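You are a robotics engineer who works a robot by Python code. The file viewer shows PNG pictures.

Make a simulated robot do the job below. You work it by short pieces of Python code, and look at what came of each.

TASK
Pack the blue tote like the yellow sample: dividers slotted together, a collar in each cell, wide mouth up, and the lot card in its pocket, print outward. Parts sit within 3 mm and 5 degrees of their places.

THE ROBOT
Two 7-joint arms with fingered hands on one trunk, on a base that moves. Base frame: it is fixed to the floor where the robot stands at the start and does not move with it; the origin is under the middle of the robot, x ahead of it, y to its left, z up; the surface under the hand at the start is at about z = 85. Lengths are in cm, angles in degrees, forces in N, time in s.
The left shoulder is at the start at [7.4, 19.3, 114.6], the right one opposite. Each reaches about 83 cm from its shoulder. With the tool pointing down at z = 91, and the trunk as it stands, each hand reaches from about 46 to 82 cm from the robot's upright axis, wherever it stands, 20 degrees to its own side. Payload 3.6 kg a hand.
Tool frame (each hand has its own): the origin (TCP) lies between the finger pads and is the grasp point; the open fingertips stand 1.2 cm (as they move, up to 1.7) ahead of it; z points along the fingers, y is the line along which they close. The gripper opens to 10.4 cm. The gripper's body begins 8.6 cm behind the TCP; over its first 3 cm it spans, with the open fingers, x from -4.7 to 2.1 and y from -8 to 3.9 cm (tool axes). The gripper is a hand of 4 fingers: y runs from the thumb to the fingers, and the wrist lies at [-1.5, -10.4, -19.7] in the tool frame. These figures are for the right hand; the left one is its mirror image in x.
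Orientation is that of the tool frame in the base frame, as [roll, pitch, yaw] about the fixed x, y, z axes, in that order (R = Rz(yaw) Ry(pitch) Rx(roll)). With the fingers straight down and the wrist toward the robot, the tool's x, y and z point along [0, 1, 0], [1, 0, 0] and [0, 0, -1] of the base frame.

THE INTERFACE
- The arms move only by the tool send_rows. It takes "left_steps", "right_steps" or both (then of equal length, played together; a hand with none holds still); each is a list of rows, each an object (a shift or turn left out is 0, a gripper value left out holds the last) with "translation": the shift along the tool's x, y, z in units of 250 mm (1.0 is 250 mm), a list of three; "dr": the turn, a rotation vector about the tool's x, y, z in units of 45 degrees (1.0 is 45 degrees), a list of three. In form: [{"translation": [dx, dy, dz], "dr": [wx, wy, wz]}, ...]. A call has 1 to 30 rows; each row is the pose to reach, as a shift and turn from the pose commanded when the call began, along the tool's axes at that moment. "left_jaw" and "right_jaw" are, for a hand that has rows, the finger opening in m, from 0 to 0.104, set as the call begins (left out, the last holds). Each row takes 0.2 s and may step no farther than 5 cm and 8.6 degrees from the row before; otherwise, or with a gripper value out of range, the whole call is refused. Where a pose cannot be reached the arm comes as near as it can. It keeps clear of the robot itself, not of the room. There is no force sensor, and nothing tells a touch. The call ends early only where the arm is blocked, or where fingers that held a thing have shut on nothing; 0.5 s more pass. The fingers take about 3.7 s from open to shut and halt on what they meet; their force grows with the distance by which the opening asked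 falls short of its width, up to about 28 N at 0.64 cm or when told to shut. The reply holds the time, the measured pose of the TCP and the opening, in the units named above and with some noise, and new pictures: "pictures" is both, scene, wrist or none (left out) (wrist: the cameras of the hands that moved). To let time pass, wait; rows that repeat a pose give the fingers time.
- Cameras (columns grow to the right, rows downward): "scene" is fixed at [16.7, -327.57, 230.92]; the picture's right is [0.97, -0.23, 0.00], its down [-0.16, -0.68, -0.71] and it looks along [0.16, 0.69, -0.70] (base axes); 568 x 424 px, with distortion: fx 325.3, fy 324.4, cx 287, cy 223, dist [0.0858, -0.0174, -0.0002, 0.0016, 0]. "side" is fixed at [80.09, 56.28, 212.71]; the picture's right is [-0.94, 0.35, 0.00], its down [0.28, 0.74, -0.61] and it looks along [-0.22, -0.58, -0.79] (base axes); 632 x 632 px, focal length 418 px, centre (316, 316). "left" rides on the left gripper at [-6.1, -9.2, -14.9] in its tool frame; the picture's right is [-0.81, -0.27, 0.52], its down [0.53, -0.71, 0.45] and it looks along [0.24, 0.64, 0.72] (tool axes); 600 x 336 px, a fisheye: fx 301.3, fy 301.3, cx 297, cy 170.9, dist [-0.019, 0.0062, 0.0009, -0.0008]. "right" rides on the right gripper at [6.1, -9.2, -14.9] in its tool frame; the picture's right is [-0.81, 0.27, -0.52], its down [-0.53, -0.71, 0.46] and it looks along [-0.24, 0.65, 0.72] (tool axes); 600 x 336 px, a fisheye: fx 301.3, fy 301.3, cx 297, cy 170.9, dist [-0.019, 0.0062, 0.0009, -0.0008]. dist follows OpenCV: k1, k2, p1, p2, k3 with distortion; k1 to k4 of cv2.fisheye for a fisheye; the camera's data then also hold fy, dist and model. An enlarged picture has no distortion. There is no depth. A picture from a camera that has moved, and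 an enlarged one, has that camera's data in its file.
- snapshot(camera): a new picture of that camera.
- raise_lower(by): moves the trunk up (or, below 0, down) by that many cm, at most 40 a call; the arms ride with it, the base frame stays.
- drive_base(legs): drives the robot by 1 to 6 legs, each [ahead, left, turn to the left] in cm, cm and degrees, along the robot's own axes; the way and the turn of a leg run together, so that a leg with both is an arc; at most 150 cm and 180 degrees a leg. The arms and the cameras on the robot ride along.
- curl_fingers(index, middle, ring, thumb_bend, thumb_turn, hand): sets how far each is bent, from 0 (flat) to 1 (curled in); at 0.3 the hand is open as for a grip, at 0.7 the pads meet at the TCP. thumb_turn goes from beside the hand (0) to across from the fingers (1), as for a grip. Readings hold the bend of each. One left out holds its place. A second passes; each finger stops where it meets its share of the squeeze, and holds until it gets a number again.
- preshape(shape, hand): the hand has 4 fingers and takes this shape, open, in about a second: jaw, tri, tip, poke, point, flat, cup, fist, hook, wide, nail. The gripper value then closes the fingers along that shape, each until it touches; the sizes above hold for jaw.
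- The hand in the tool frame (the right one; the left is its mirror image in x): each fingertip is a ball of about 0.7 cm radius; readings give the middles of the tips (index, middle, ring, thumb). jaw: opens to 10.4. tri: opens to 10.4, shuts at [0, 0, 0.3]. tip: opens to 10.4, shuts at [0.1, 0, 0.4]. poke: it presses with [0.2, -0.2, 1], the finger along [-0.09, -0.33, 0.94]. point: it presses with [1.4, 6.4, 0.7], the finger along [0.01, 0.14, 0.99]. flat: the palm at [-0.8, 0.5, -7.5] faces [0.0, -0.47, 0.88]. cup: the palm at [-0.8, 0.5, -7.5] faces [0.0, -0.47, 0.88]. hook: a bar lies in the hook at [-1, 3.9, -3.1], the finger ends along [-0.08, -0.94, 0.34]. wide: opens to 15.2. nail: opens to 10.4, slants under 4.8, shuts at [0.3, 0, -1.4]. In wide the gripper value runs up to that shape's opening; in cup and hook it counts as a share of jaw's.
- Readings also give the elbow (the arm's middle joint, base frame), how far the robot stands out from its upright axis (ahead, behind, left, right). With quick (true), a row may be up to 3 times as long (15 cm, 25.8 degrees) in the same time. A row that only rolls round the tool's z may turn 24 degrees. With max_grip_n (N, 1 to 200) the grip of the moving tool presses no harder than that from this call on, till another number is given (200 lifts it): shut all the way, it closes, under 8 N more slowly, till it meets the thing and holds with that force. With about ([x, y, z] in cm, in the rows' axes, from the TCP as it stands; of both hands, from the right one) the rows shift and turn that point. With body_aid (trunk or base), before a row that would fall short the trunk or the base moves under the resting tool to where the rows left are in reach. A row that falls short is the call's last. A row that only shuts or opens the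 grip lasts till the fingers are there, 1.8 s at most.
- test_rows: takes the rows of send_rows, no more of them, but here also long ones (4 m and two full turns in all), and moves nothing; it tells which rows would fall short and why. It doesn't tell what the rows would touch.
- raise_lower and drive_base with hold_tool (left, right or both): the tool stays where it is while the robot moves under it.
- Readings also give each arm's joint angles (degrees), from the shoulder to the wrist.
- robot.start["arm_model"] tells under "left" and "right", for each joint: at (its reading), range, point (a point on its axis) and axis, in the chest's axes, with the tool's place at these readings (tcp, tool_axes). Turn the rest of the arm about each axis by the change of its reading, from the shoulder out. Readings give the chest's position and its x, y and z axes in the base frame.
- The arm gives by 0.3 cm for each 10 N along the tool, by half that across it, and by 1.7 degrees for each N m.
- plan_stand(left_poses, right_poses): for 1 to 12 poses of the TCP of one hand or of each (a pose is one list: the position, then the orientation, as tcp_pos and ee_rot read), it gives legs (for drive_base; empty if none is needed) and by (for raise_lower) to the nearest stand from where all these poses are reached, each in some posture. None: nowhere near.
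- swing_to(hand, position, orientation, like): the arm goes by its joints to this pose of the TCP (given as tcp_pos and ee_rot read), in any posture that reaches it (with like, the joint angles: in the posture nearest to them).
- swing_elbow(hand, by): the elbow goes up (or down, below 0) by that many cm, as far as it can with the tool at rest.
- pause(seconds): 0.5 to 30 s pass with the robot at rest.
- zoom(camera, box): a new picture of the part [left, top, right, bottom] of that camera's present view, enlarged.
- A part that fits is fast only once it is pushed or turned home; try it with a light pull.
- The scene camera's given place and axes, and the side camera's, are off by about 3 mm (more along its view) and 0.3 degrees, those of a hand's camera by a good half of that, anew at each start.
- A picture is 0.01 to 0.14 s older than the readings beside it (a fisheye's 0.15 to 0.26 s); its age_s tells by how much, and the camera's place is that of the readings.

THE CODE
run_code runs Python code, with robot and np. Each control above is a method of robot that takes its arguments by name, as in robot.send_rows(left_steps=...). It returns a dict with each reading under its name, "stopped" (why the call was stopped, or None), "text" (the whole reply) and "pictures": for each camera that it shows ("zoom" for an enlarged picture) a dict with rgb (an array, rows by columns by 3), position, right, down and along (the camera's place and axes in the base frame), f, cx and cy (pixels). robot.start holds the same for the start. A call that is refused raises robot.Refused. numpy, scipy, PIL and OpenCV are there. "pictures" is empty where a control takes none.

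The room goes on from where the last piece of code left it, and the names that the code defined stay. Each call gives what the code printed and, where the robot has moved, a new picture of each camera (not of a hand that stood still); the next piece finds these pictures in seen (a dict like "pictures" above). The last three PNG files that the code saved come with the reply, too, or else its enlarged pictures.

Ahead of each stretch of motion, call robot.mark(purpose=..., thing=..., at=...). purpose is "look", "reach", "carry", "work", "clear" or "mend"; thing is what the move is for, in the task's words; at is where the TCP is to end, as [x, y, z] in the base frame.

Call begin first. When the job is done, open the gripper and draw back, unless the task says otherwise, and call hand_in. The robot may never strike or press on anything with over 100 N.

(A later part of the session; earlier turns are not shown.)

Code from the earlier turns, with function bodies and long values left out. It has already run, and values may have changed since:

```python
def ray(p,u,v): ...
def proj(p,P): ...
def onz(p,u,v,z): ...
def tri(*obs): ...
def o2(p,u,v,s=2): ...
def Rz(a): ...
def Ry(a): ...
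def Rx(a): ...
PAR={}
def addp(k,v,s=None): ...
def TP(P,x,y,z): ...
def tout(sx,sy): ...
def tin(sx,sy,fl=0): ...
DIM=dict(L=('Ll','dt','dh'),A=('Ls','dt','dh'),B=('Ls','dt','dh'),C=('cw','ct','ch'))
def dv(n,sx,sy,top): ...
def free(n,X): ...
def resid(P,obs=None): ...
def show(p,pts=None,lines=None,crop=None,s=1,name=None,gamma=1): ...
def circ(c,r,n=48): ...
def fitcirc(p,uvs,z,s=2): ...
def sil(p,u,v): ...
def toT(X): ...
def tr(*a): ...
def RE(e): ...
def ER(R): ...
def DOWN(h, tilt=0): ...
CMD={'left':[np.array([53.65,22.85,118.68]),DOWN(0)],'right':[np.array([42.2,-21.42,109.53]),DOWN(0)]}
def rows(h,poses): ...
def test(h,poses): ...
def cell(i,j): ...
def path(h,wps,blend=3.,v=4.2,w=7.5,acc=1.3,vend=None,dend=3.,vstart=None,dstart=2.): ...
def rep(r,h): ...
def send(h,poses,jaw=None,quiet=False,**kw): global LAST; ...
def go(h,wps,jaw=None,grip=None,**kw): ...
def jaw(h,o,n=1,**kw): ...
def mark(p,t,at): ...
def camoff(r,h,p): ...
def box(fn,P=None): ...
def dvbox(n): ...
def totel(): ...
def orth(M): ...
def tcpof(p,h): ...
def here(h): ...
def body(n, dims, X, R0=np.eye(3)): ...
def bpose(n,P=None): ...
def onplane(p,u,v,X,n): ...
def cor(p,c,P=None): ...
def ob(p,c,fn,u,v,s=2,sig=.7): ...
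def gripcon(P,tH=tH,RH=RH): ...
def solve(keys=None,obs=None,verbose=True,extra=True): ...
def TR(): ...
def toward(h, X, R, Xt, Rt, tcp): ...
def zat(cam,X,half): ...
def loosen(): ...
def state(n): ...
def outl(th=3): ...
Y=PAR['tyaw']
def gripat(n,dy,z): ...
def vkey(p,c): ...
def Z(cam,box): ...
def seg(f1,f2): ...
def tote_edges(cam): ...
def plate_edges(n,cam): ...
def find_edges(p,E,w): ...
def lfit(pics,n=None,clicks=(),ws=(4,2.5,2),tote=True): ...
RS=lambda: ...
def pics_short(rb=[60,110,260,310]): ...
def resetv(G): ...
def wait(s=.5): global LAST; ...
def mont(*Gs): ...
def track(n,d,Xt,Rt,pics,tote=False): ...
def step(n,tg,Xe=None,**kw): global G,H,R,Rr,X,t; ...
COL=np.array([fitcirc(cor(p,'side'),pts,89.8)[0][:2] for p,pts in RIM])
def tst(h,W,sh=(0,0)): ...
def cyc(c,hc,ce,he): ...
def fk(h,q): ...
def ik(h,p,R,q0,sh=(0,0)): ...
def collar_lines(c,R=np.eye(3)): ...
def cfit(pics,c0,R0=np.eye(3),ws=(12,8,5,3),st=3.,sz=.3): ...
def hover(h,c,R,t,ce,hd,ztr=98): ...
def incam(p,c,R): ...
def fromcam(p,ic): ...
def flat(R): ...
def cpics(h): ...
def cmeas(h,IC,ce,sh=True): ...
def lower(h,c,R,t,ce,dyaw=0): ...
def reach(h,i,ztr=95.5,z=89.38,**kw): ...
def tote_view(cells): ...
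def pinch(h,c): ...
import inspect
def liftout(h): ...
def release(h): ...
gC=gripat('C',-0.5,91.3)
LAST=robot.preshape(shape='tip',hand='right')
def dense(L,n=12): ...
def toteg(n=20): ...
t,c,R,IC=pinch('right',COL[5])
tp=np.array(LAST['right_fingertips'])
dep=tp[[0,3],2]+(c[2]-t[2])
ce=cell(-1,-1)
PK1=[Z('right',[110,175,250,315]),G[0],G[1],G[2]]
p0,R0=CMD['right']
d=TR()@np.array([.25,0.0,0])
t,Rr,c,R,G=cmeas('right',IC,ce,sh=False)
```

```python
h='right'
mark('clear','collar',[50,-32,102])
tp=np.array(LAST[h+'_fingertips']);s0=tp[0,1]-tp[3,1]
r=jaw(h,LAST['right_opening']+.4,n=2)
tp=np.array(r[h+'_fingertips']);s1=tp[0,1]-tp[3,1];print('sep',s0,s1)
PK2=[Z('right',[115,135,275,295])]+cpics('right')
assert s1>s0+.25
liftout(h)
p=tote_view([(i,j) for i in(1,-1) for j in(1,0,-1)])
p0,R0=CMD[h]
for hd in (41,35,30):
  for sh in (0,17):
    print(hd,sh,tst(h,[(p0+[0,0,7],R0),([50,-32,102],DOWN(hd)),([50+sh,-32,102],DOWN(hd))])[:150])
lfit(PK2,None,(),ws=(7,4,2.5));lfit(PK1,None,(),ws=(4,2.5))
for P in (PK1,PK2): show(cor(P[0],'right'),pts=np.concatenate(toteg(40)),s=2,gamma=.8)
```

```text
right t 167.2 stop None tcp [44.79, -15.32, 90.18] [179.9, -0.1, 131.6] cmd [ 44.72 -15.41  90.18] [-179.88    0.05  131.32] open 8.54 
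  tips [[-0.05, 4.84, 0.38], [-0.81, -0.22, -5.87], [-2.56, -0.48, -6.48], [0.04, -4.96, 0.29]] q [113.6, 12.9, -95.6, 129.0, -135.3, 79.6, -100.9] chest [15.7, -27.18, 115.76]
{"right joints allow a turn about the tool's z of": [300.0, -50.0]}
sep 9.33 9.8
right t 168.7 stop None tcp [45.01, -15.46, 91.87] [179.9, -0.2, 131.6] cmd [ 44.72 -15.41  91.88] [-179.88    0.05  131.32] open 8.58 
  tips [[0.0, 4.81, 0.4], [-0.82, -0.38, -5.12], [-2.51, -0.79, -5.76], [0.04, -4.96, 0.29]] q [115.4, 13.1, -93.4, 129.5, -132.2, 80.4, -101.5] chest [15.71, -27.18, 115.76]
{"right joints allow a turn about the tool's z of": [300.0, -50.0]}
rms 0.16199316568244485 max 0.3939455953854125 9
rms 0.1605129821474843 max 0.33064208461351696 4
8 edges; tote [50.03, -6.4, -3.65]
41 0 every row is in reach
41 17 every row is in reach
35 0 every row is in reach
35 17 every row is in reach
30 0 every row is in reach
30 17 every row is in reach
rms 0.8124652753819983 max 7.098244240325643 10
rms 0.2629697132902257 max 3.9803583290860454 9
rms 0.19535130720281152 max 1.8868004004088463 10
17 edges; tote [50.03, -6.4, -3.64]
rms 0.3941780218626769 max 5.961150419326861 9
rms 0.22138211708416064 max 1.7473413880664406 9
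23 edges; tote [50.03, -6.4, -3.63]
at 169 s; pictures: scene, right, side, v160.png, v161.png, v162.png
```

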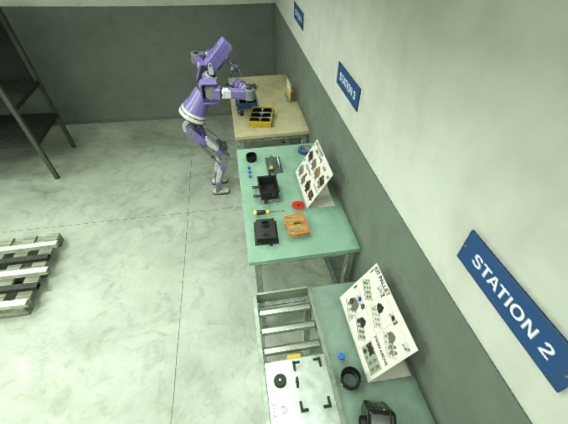

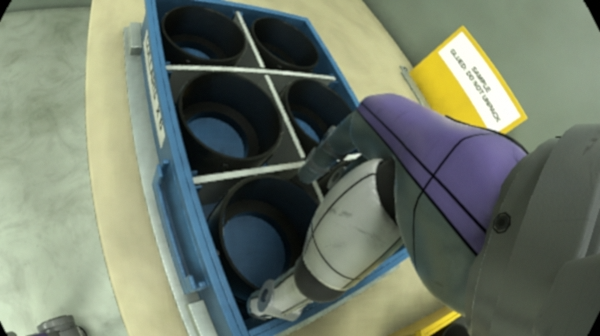

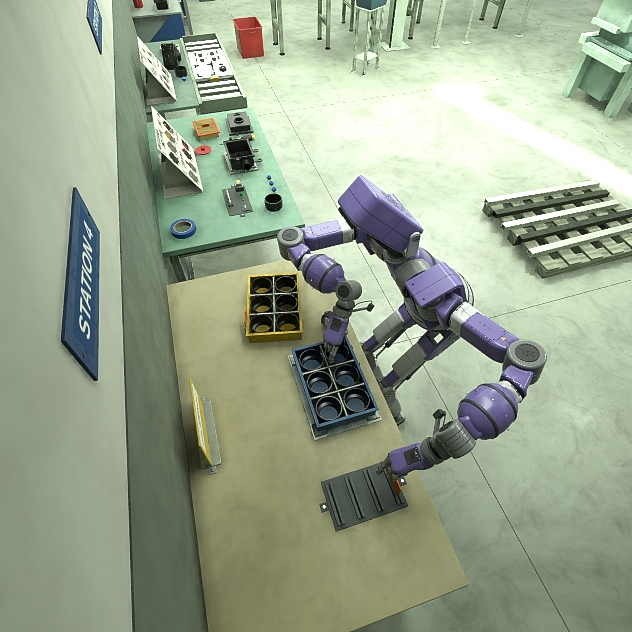

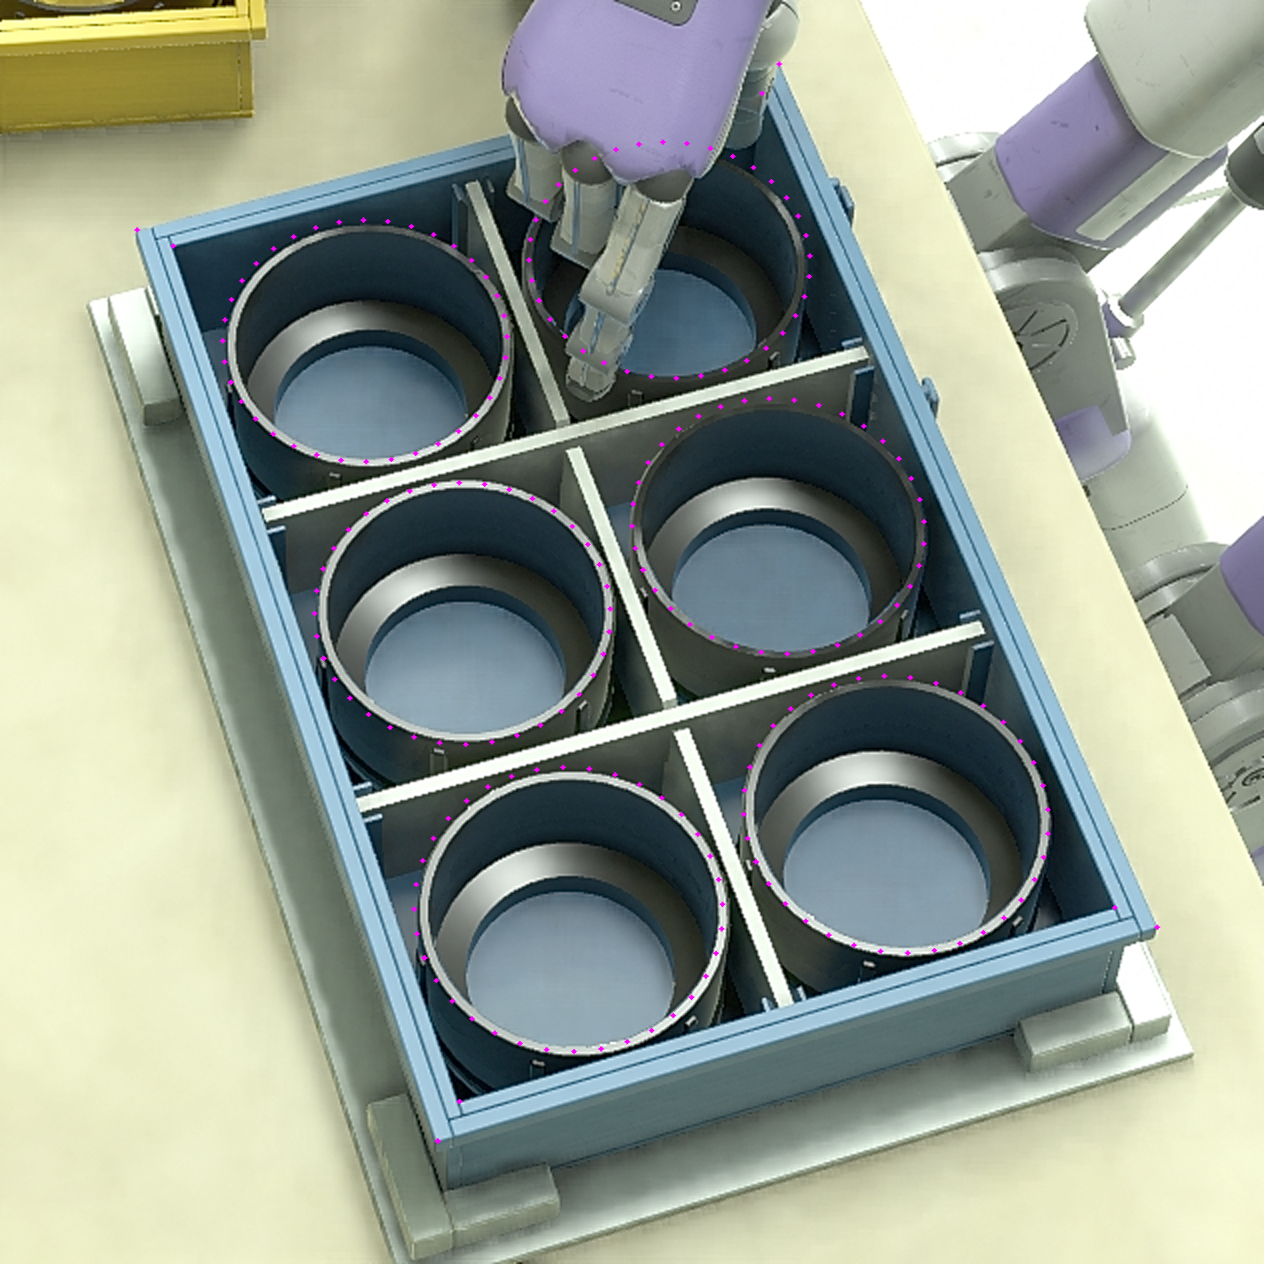

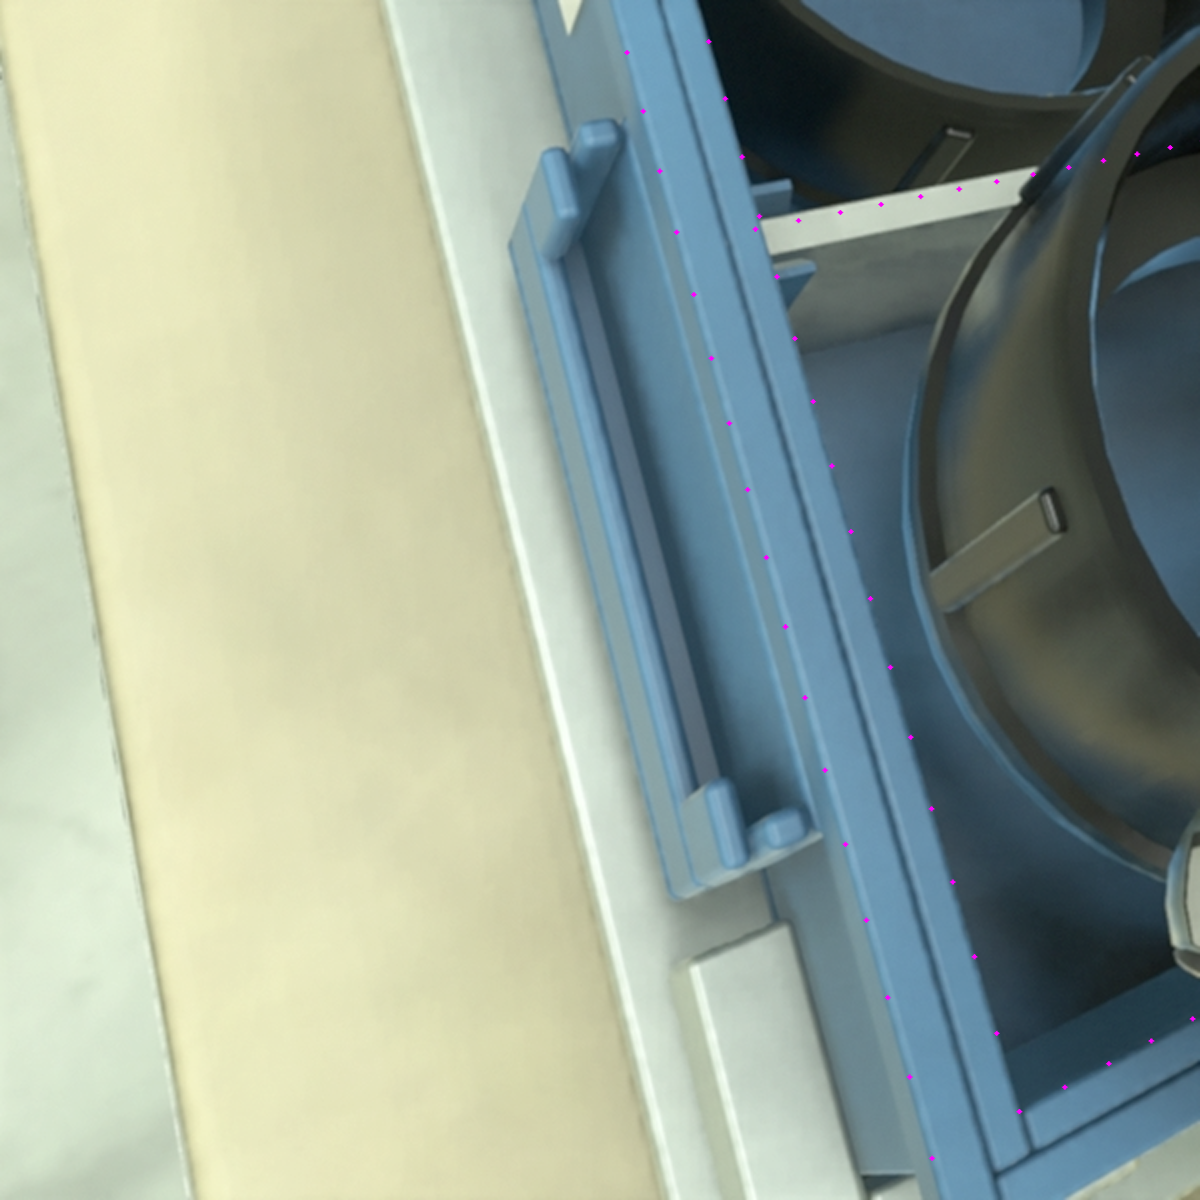

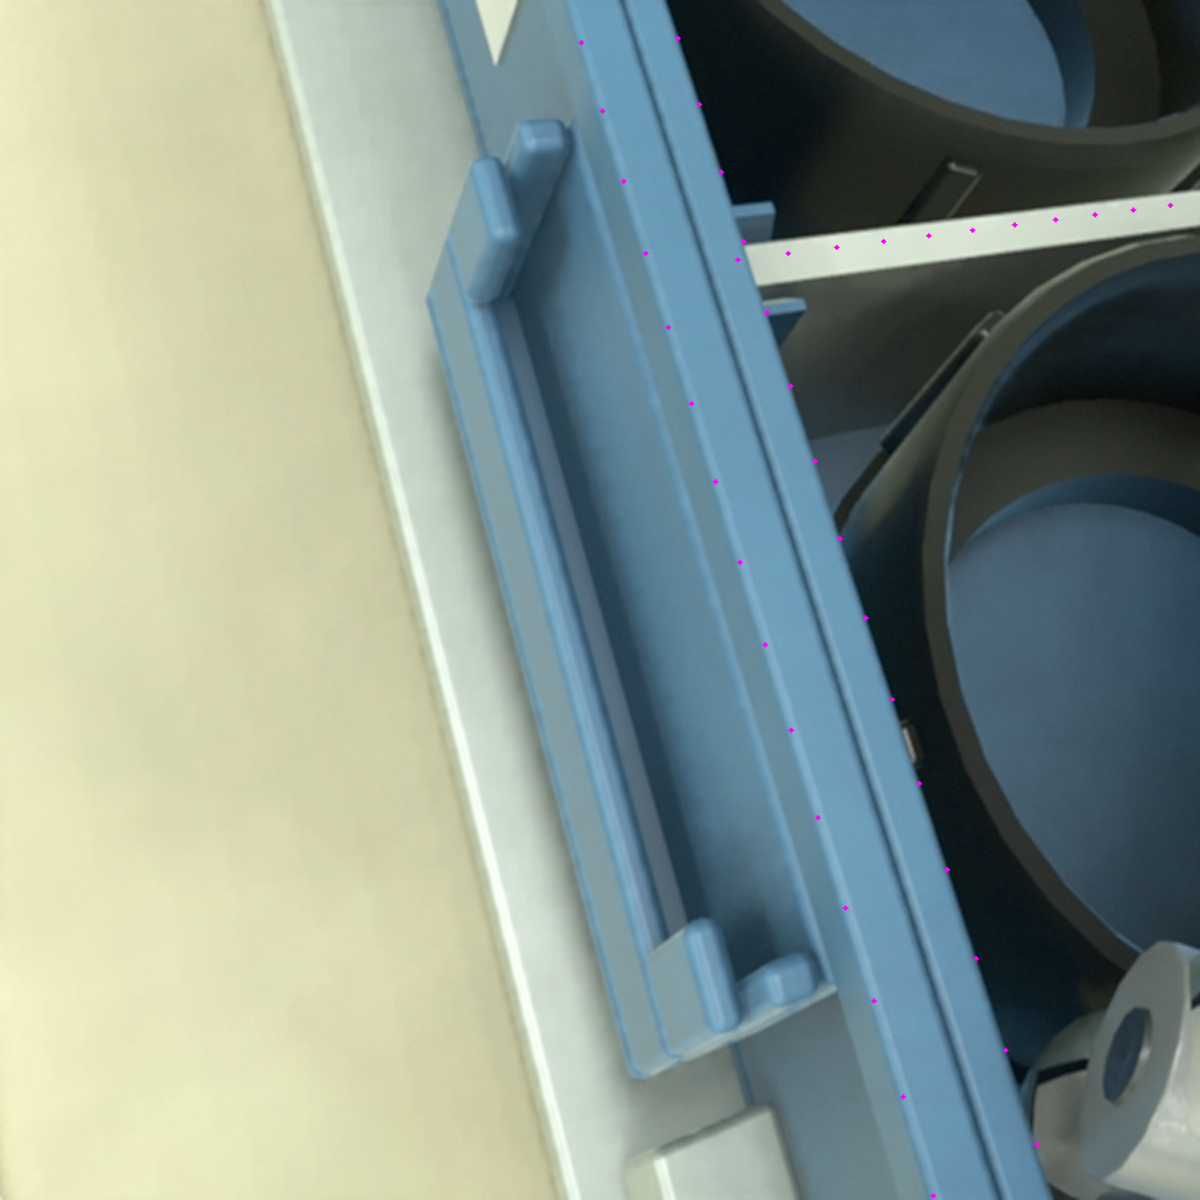

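```python
h='right';p0,R0=CMD[h]
go(h,[(p0+[0,0,6],R0),([50,-33,102],DOWN(38))],jaw=10.4,blend=3)
tl0,Rl0=here('left');tr0,Rr0=here('right')
mark('reach','lot card',[*gC[:2],91.3])
LAST=r=robot.drive_base(legs=[[-17,0,0]],hold_tool='both')
print(r['text'][:1500])
tl1,Rl1=here('left');tr1,Rr1=here('right');print(tl1-tl0,tr1-tr0)
```

```text
right t 170.9 stop None tcp [50.13, -33.02, 101.96] [179.9, 0.1, 128.2] cmd [ 50. -33. 102.] [180.   0. 128.] open 10.39 
  tips [[0.05, 5.85, 0.22], [-0.81, -0.45, -4.73], [-2.5, -0.73, -5.6], [-0.02, -6.03, 0.2]] q [122.7, 50.9, -76.5, 138.2, -105.5, 75.4, -128.2] chest [15.69, -27.2, 115.76]
{"right joints allow a turn about the tool's z of": [320.0, -30.0]}
by camera [45.8  29.2  97.53] [-179.97   -0.09   79.15] cmd [45.8  29.08 97.  ] [180.     0.    79.32]
by camera [ 50.15 -32.87 102.12] [179.9    0.22 128.09] cmd [ 50. -33. 102.] [180.   0. 128.]
time: 174.9
left_tcp_pos: [45.75, 29.27, 97.58]
left_ee_rot: [-179.8, 0.0, 79.7]
left_opening: 9.26
left_shape: tip
left_bend: [0.34, 0.93, 0.95, 0.33, 0.97]
left_fingertips: [[-0.05, 5.34, 0.4], [0.9, -0.46, -4.69], [2.47, -0.73, -5.64], [-0.02, -5.54, 0.26]]
left_joint angles: [98.0, 78.5, -56.2, 65.1, 97.4, -66.3, -28.0]
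left_elbow: [8.96, 22.11, 113.02]
right_tcp_pos: [50.4, -32.81, 101.95]
right_ee_rot: [-180.0, 0.1, 128.2]
right_opening: 10.39
right_shape: tip
right_bend: [0.3, 0.93, 0.95, 0.3, 0.97]
right_fingertips: [[0.05, 5.85, 0.22], [-0.81, -0.45, -4.73], [-2.5, -0.73, -5.6], [-0.02, -6.03, 0.2]]
right_joint angles: [120.6, 38.7, -78.4, 99.1, -101.9, 67.8, -156.0]
right_elbow: [27.09, -63.55, 115.62]
trunk travel left (down, up): [-38.0, 15.6]
robot x, y, heading: [-6.86, -27.46, -0.1]
stands out: [63.0, 26.4, 65.6, 43.5]
chest position: [-1.04, -27.12, 115.59]
chest axes: [[0.8684, 0.0026, -0.4959], [-0.003, 1.0, 0.0], [0.4959, 0.0015, 0.8684]]
by camera [45.78 29.32 97.66] [-179.89   -0.08   79.7 ] cmd [45.8  29.08 97.  ] [180.     0.    79.32]
by camera [ 50.43 -32.75 102.09] [-179.98    0.19  128.36] cmd [ 50. -33. 102.] [180.   0. 128.]
[-0.01  0.12  0.13] [ 0.29  0.13 -0.03]
at 175 s; pictures: scene, right, side
```

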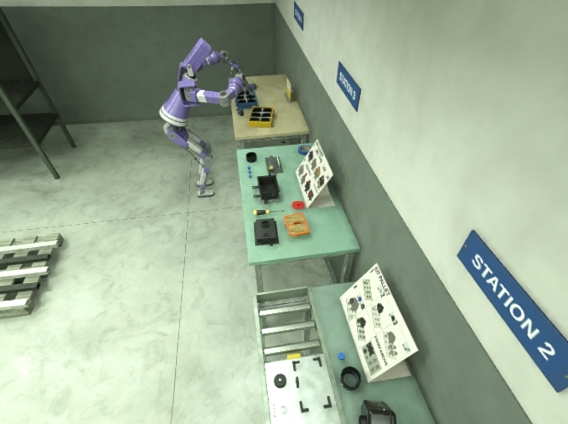

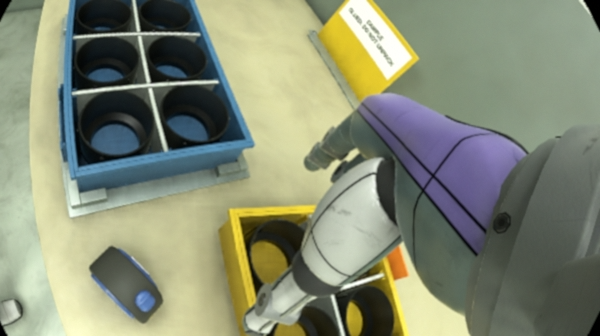

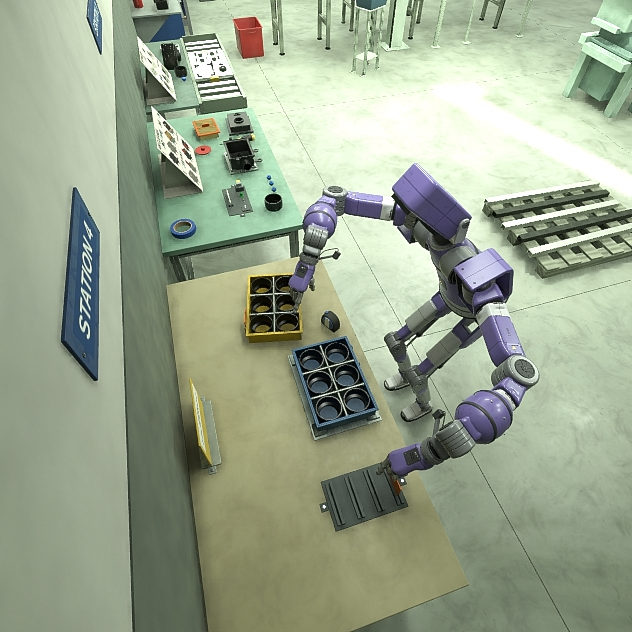

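```python
PK3=[Z('right',[20,75,120,175]),Z('right',[40,0,270,230]),Z('side',[280,330,388,438])]
lfit(PK3,None,(),ws=(7,4,2.5))
show(cor(PK3[0],'right'),pts=np.concatenate(toteg(40)),s=2,gamma=.7)
show(cor(PK3[1],'right'),pts=np.concatenate(toteg(20)),s=2,gamma=.7)
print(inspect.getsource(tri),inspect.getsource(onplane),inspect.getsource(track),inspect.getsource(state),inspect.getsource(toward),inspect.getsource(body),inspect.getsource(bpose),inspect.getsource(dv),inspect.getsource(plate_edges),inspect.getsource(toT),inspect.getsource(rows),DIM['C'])
```

```text
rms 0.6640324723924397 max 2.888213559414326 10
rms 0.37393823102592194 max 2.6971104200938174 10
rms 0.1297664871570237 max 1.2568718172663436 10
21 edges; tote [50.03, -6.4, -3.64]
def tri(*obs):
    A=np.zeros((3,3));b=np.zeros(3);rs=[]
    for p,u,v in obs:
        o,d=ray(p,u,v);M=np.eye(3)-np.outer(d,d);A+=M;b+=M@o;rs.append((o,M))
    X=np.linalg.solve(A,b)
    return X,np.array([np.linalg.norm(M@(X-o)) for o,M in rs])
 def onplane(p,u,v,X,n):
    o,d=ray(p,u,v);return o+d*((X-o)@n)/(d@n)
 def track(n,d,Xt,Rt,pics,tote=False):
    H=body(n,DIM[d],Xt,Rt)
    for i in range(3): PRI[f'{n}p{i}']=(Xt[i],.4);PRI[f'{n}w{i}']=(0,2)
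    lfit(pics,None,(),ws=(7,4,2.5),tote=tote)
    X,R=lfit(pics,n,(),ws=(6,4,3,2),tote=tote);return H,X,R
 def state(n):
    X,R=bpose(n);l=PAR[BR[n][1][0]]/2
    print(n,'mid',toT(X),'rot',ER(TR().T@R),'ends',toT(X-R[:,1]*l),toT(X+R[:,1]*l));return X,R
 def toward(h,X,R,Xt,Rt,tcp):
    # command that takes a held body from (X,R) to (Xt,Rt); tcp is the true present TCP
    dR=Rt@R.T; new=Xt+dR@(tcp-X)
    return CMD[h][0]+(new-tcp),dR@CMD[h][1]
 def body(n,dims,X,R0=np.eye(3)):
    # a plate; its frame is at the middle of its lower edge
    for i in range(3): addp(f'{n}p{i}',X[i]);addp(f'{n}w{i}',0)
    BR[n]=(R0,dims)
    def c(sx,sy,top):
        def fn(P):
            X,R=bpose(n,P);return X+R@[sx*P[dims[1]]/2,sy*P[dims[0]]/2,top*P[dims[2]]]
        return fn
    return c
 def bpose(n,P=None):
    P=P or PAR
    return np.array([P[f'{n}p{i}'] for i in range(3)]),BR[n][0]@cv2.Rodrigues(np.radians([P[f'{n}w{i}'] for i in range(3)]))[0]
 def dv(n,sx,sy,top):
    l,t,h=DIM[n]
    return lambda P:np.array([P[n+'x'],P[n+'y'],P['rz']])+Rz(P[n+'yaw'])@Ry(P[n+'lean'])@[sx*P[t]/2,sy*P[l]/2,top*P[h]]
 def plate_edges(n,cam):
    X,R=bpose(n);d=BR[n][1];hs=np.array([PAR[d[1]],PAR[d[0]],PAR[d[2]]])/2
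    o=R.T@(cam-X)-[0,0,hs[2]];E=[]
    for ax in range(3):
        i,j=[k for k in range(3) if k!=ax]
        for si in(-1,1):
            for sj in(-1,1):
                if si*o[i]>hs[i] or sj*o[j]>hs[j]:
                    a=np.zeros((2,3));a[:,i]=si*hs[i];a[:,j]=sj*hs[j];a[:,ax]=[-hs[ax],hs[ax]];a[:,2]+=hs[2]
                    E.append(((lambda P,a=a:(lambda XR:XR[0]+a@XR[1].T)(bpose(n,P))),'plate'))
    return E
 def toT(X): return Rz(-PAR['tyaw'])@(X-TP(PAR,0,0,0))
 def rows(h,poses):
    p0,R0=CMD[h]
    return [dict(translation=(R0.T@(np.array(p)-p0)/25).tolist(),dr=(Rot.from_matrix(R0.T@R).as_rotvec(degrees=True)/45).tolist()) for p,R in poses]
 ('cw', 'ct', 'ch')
at 175 s; pictures: v163.png, v164.png
```

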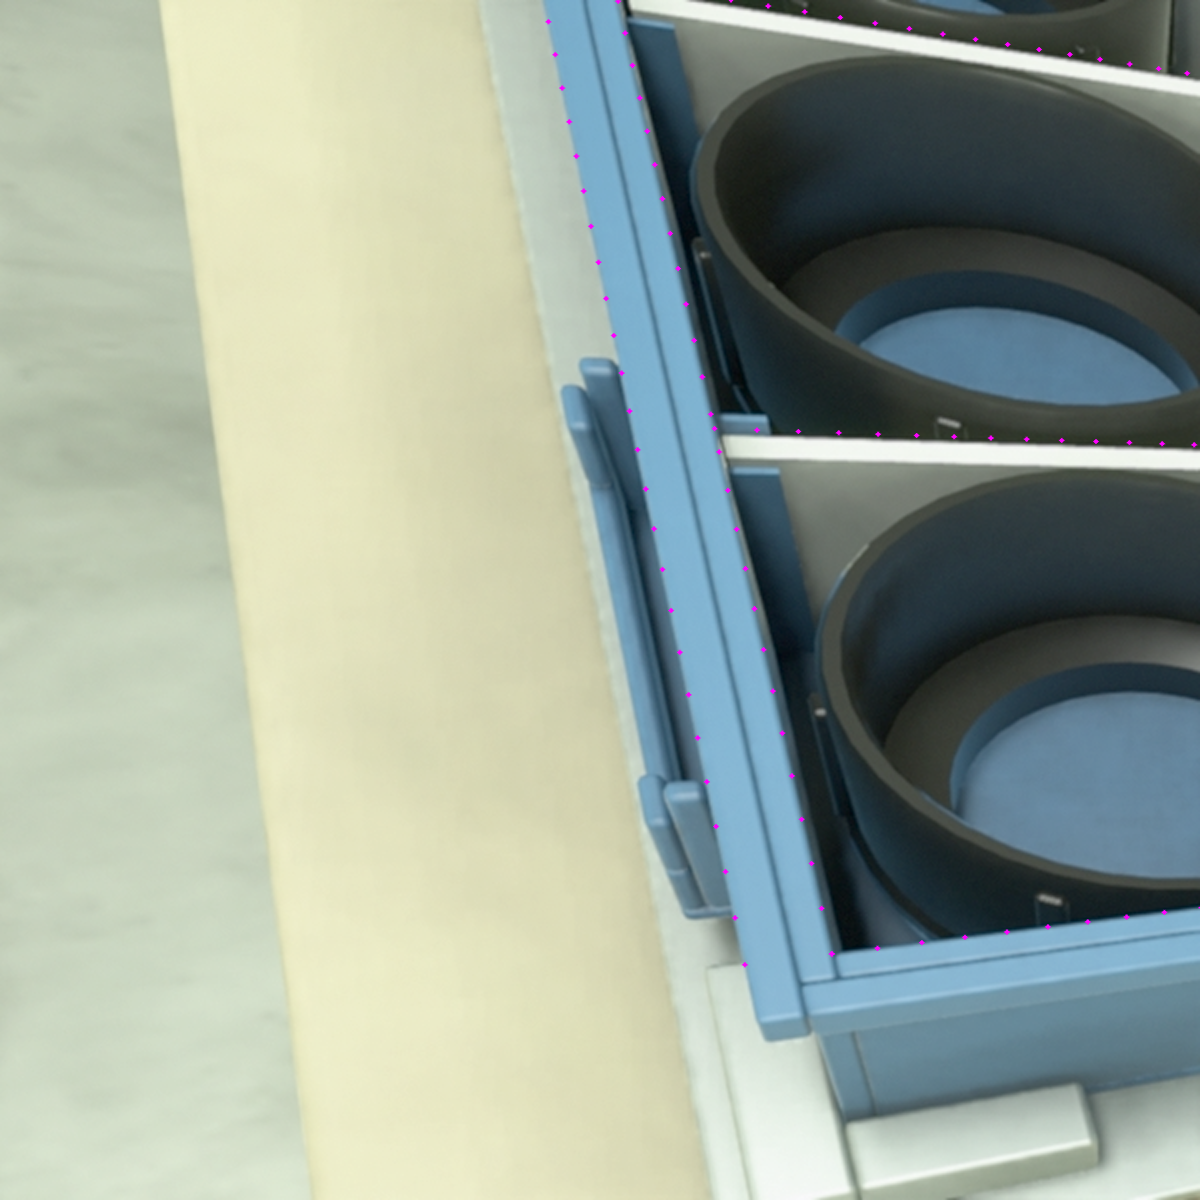

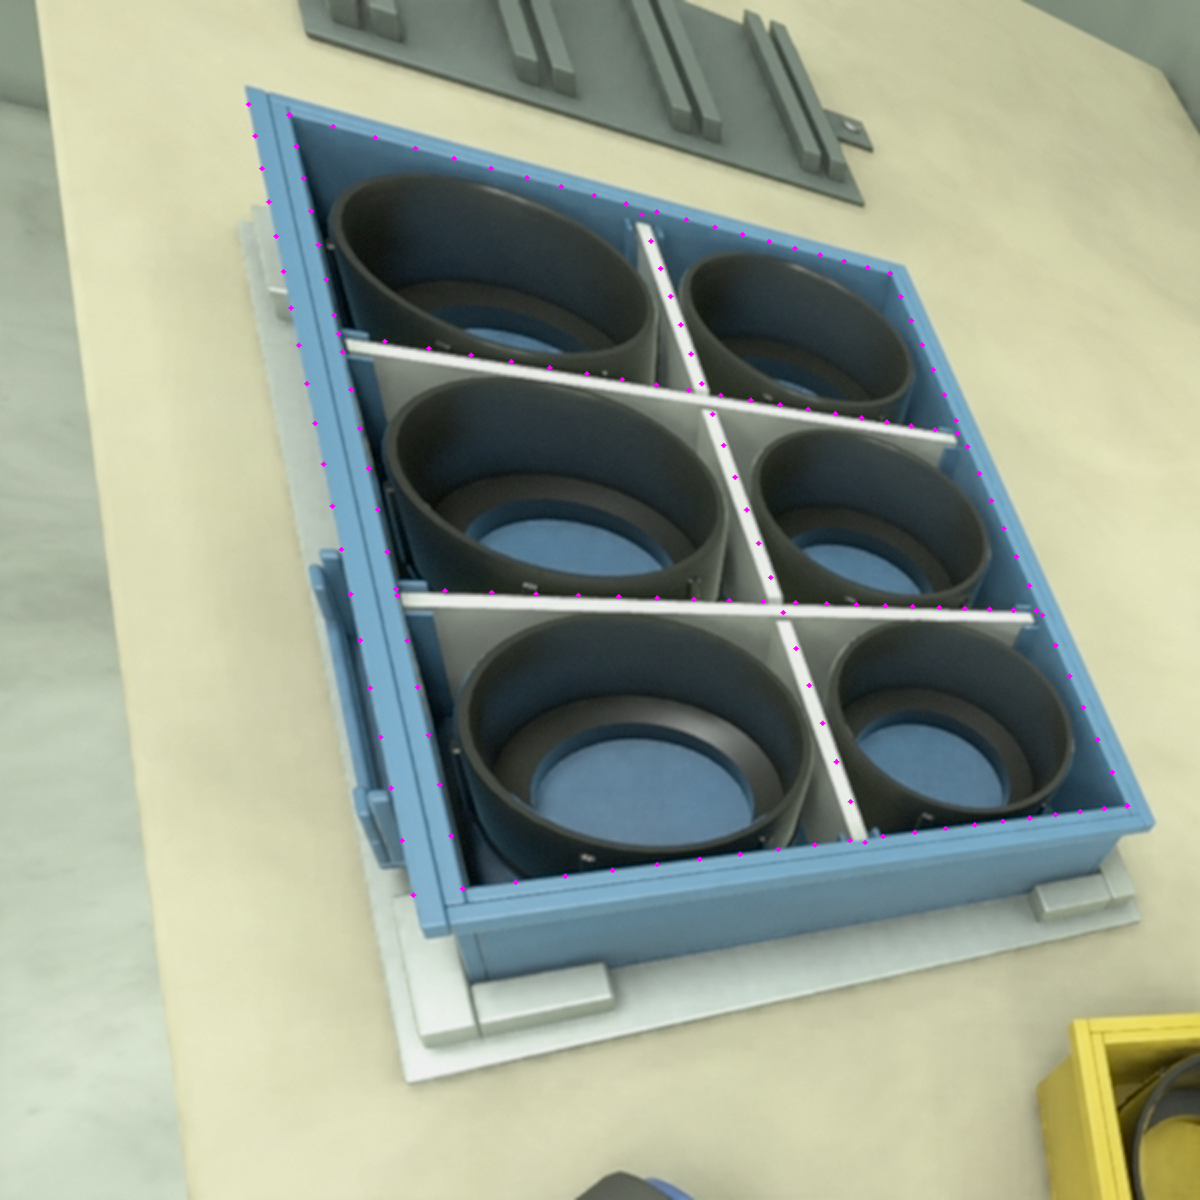

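```python
Q=[cor(P[0],'right') for P in (PK1,PK2,PK3)]
F={'railL':[(598,131),(541,135),(598,365)],'railR':[(784,828),(791,978),(684,790)],'lipL':[(561,186),(495,200),(576,406)],'lipR':[(727,822),(713,975),(654,799)],'botR':[(675,900),(636,1077),(688,917)]}
for k,v in F.items():
    X,e=tri(*[(q,u/2,w/2) for q,(u,w) in zip(Q,v)]);print(k,toT(X),e)
def boxl(x,y,z,n=8):
    L=[]
    for a in x:
        for b in y: L.append(np.linspace(TP(PAR,a,b,z[0]),TP(PAR,a,b,z[1]),n))
    for a in x: L.append(np.linspace(TP(PAR,a,y[0],z[1]),TP(PAR,a,y[1],z[1]),3))
    return L
print([PAR[k] for k in DIM['C']],[PAR[k] for k in DIM['A']])
# slot faces
for q,uv in ((Q[1],(570,140)),(Q[1],(518,290)),(Q[0],(622,140)),(Q[0],(583,240)),(Q[1],(815,960)),(Q[0],(805,815))): print(toT(onplane(q,uv[0]/2,uv[1]/2,TP(PAR,-10.17,0,0),TR()[:,0])))
for q,uv in ((Q[1],(600,600)),(Q[1],(580,600)),(Q[0],(660,520)),(Q[0],(640,520)),(Q[2],(655,620))): print('floor',toT(onplane(q,uv[0]/2,uv[1]/2,TP(PAR,0,0,-4.8),np.array([0,0,1.]))))
pl=Z('left',[270,190,410,330]);show(cor(pl,'left'),pts=np.array([dv('C',sx,sy,tp)(PAR) for sx in(-1,1) for sy in (-1,-.5,0,.5,1) for tp in (0,1)]),s=2,gamma=.7)
```

```text
railL [-10.42  -3.01  -0.85] [0.03 0.05 0.02]
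railR [-10.42 -10.75  -0.78] [0.02 0.02 0.  ]
lipL [-10.8   -3.36  -1.38] [0.05 0.06 0.01]
lipR [-10.79 -10.48  -1.39] [0.01 0.02 0.01]
botR [-10.89 -10.91  -4.06] [0.02 0.02 0.02]
[np.float64(7.030042612529999), np.float64(0.31647862147679), np.float64(6.120353815276289)] [np.float64(18.35872665099268), np.float64(0.39076967326883194), np.float64(4.5994406824663665)]
[-10.17  -3.01  -0.89]
[-10.17  -3.16  -3.68]
[-10.17  -3.16  -0.94]
[-10.17  -3.25  -3.78]
[-10.17 -10.67  -0.86]
[-10.17 -10.72  -0.93]
floor [-9.9 -6.3 -4.8]
floor [-10.09  -6.25  -4.8 ]
floor [-9.89 -6.67 -4.8 ]
floor [-10.11  -6.6   -4.8 ]
floor [-10.62  -4.8   -4.8 ]
at 175 s; pictures: v165.png
```

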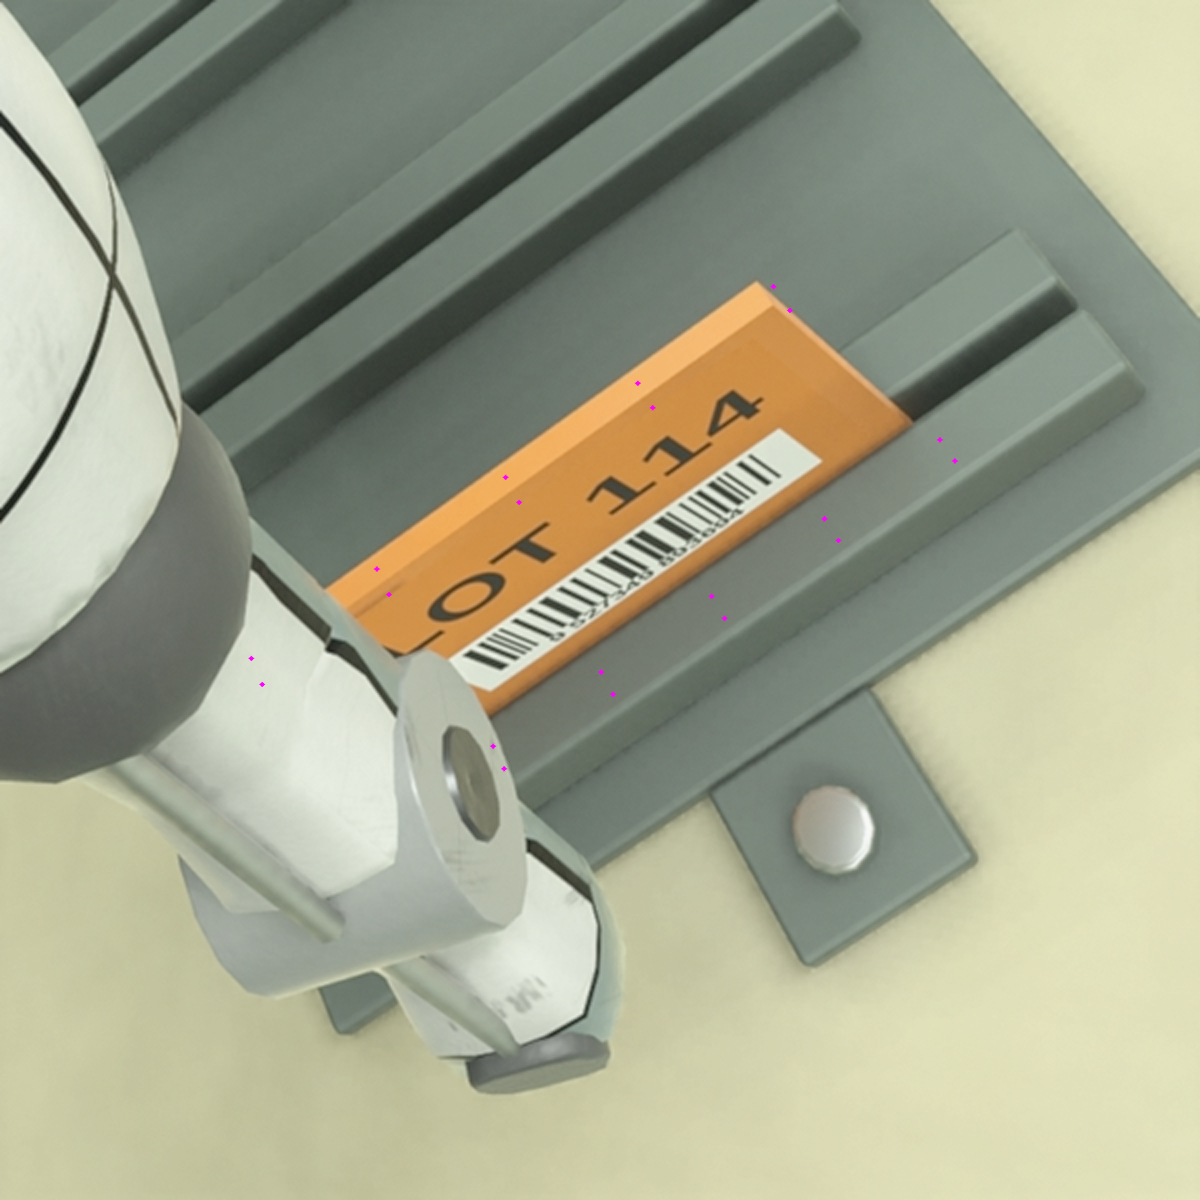

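```python
def pocketl(yc=-6.97,w=3.64,rw=.34,zt=-.72,zl=-1.33,zb=-3.8):
    L=[]
    for s in(-1,1):
        L+=boxl((-10.17,-10.67),(yc+s*w,yc+s*(w+rw)),(zb,zt),4)+boxl((-10.67,-10.93),(yc+s*(w-.55),yc+s*(w+rw)),(zb,zl),4)
    return L
ps=zat('side',TP(PAR,-10.4,-7,-1),16);show(cor(ps,'side'),pts=np.concatenate(pocketl()),s=2,gamma=.8)
ps2=Z('side',[228,298,268,338]);show(cor(ps2,'side'),s=2,gamma=1.3)
show(Q[1],pts=np.concatenate(pocketl()),s=2,gamma=.8)
```

```text
at 175 s; pictures: v166.png, v167.png, v168.png
```

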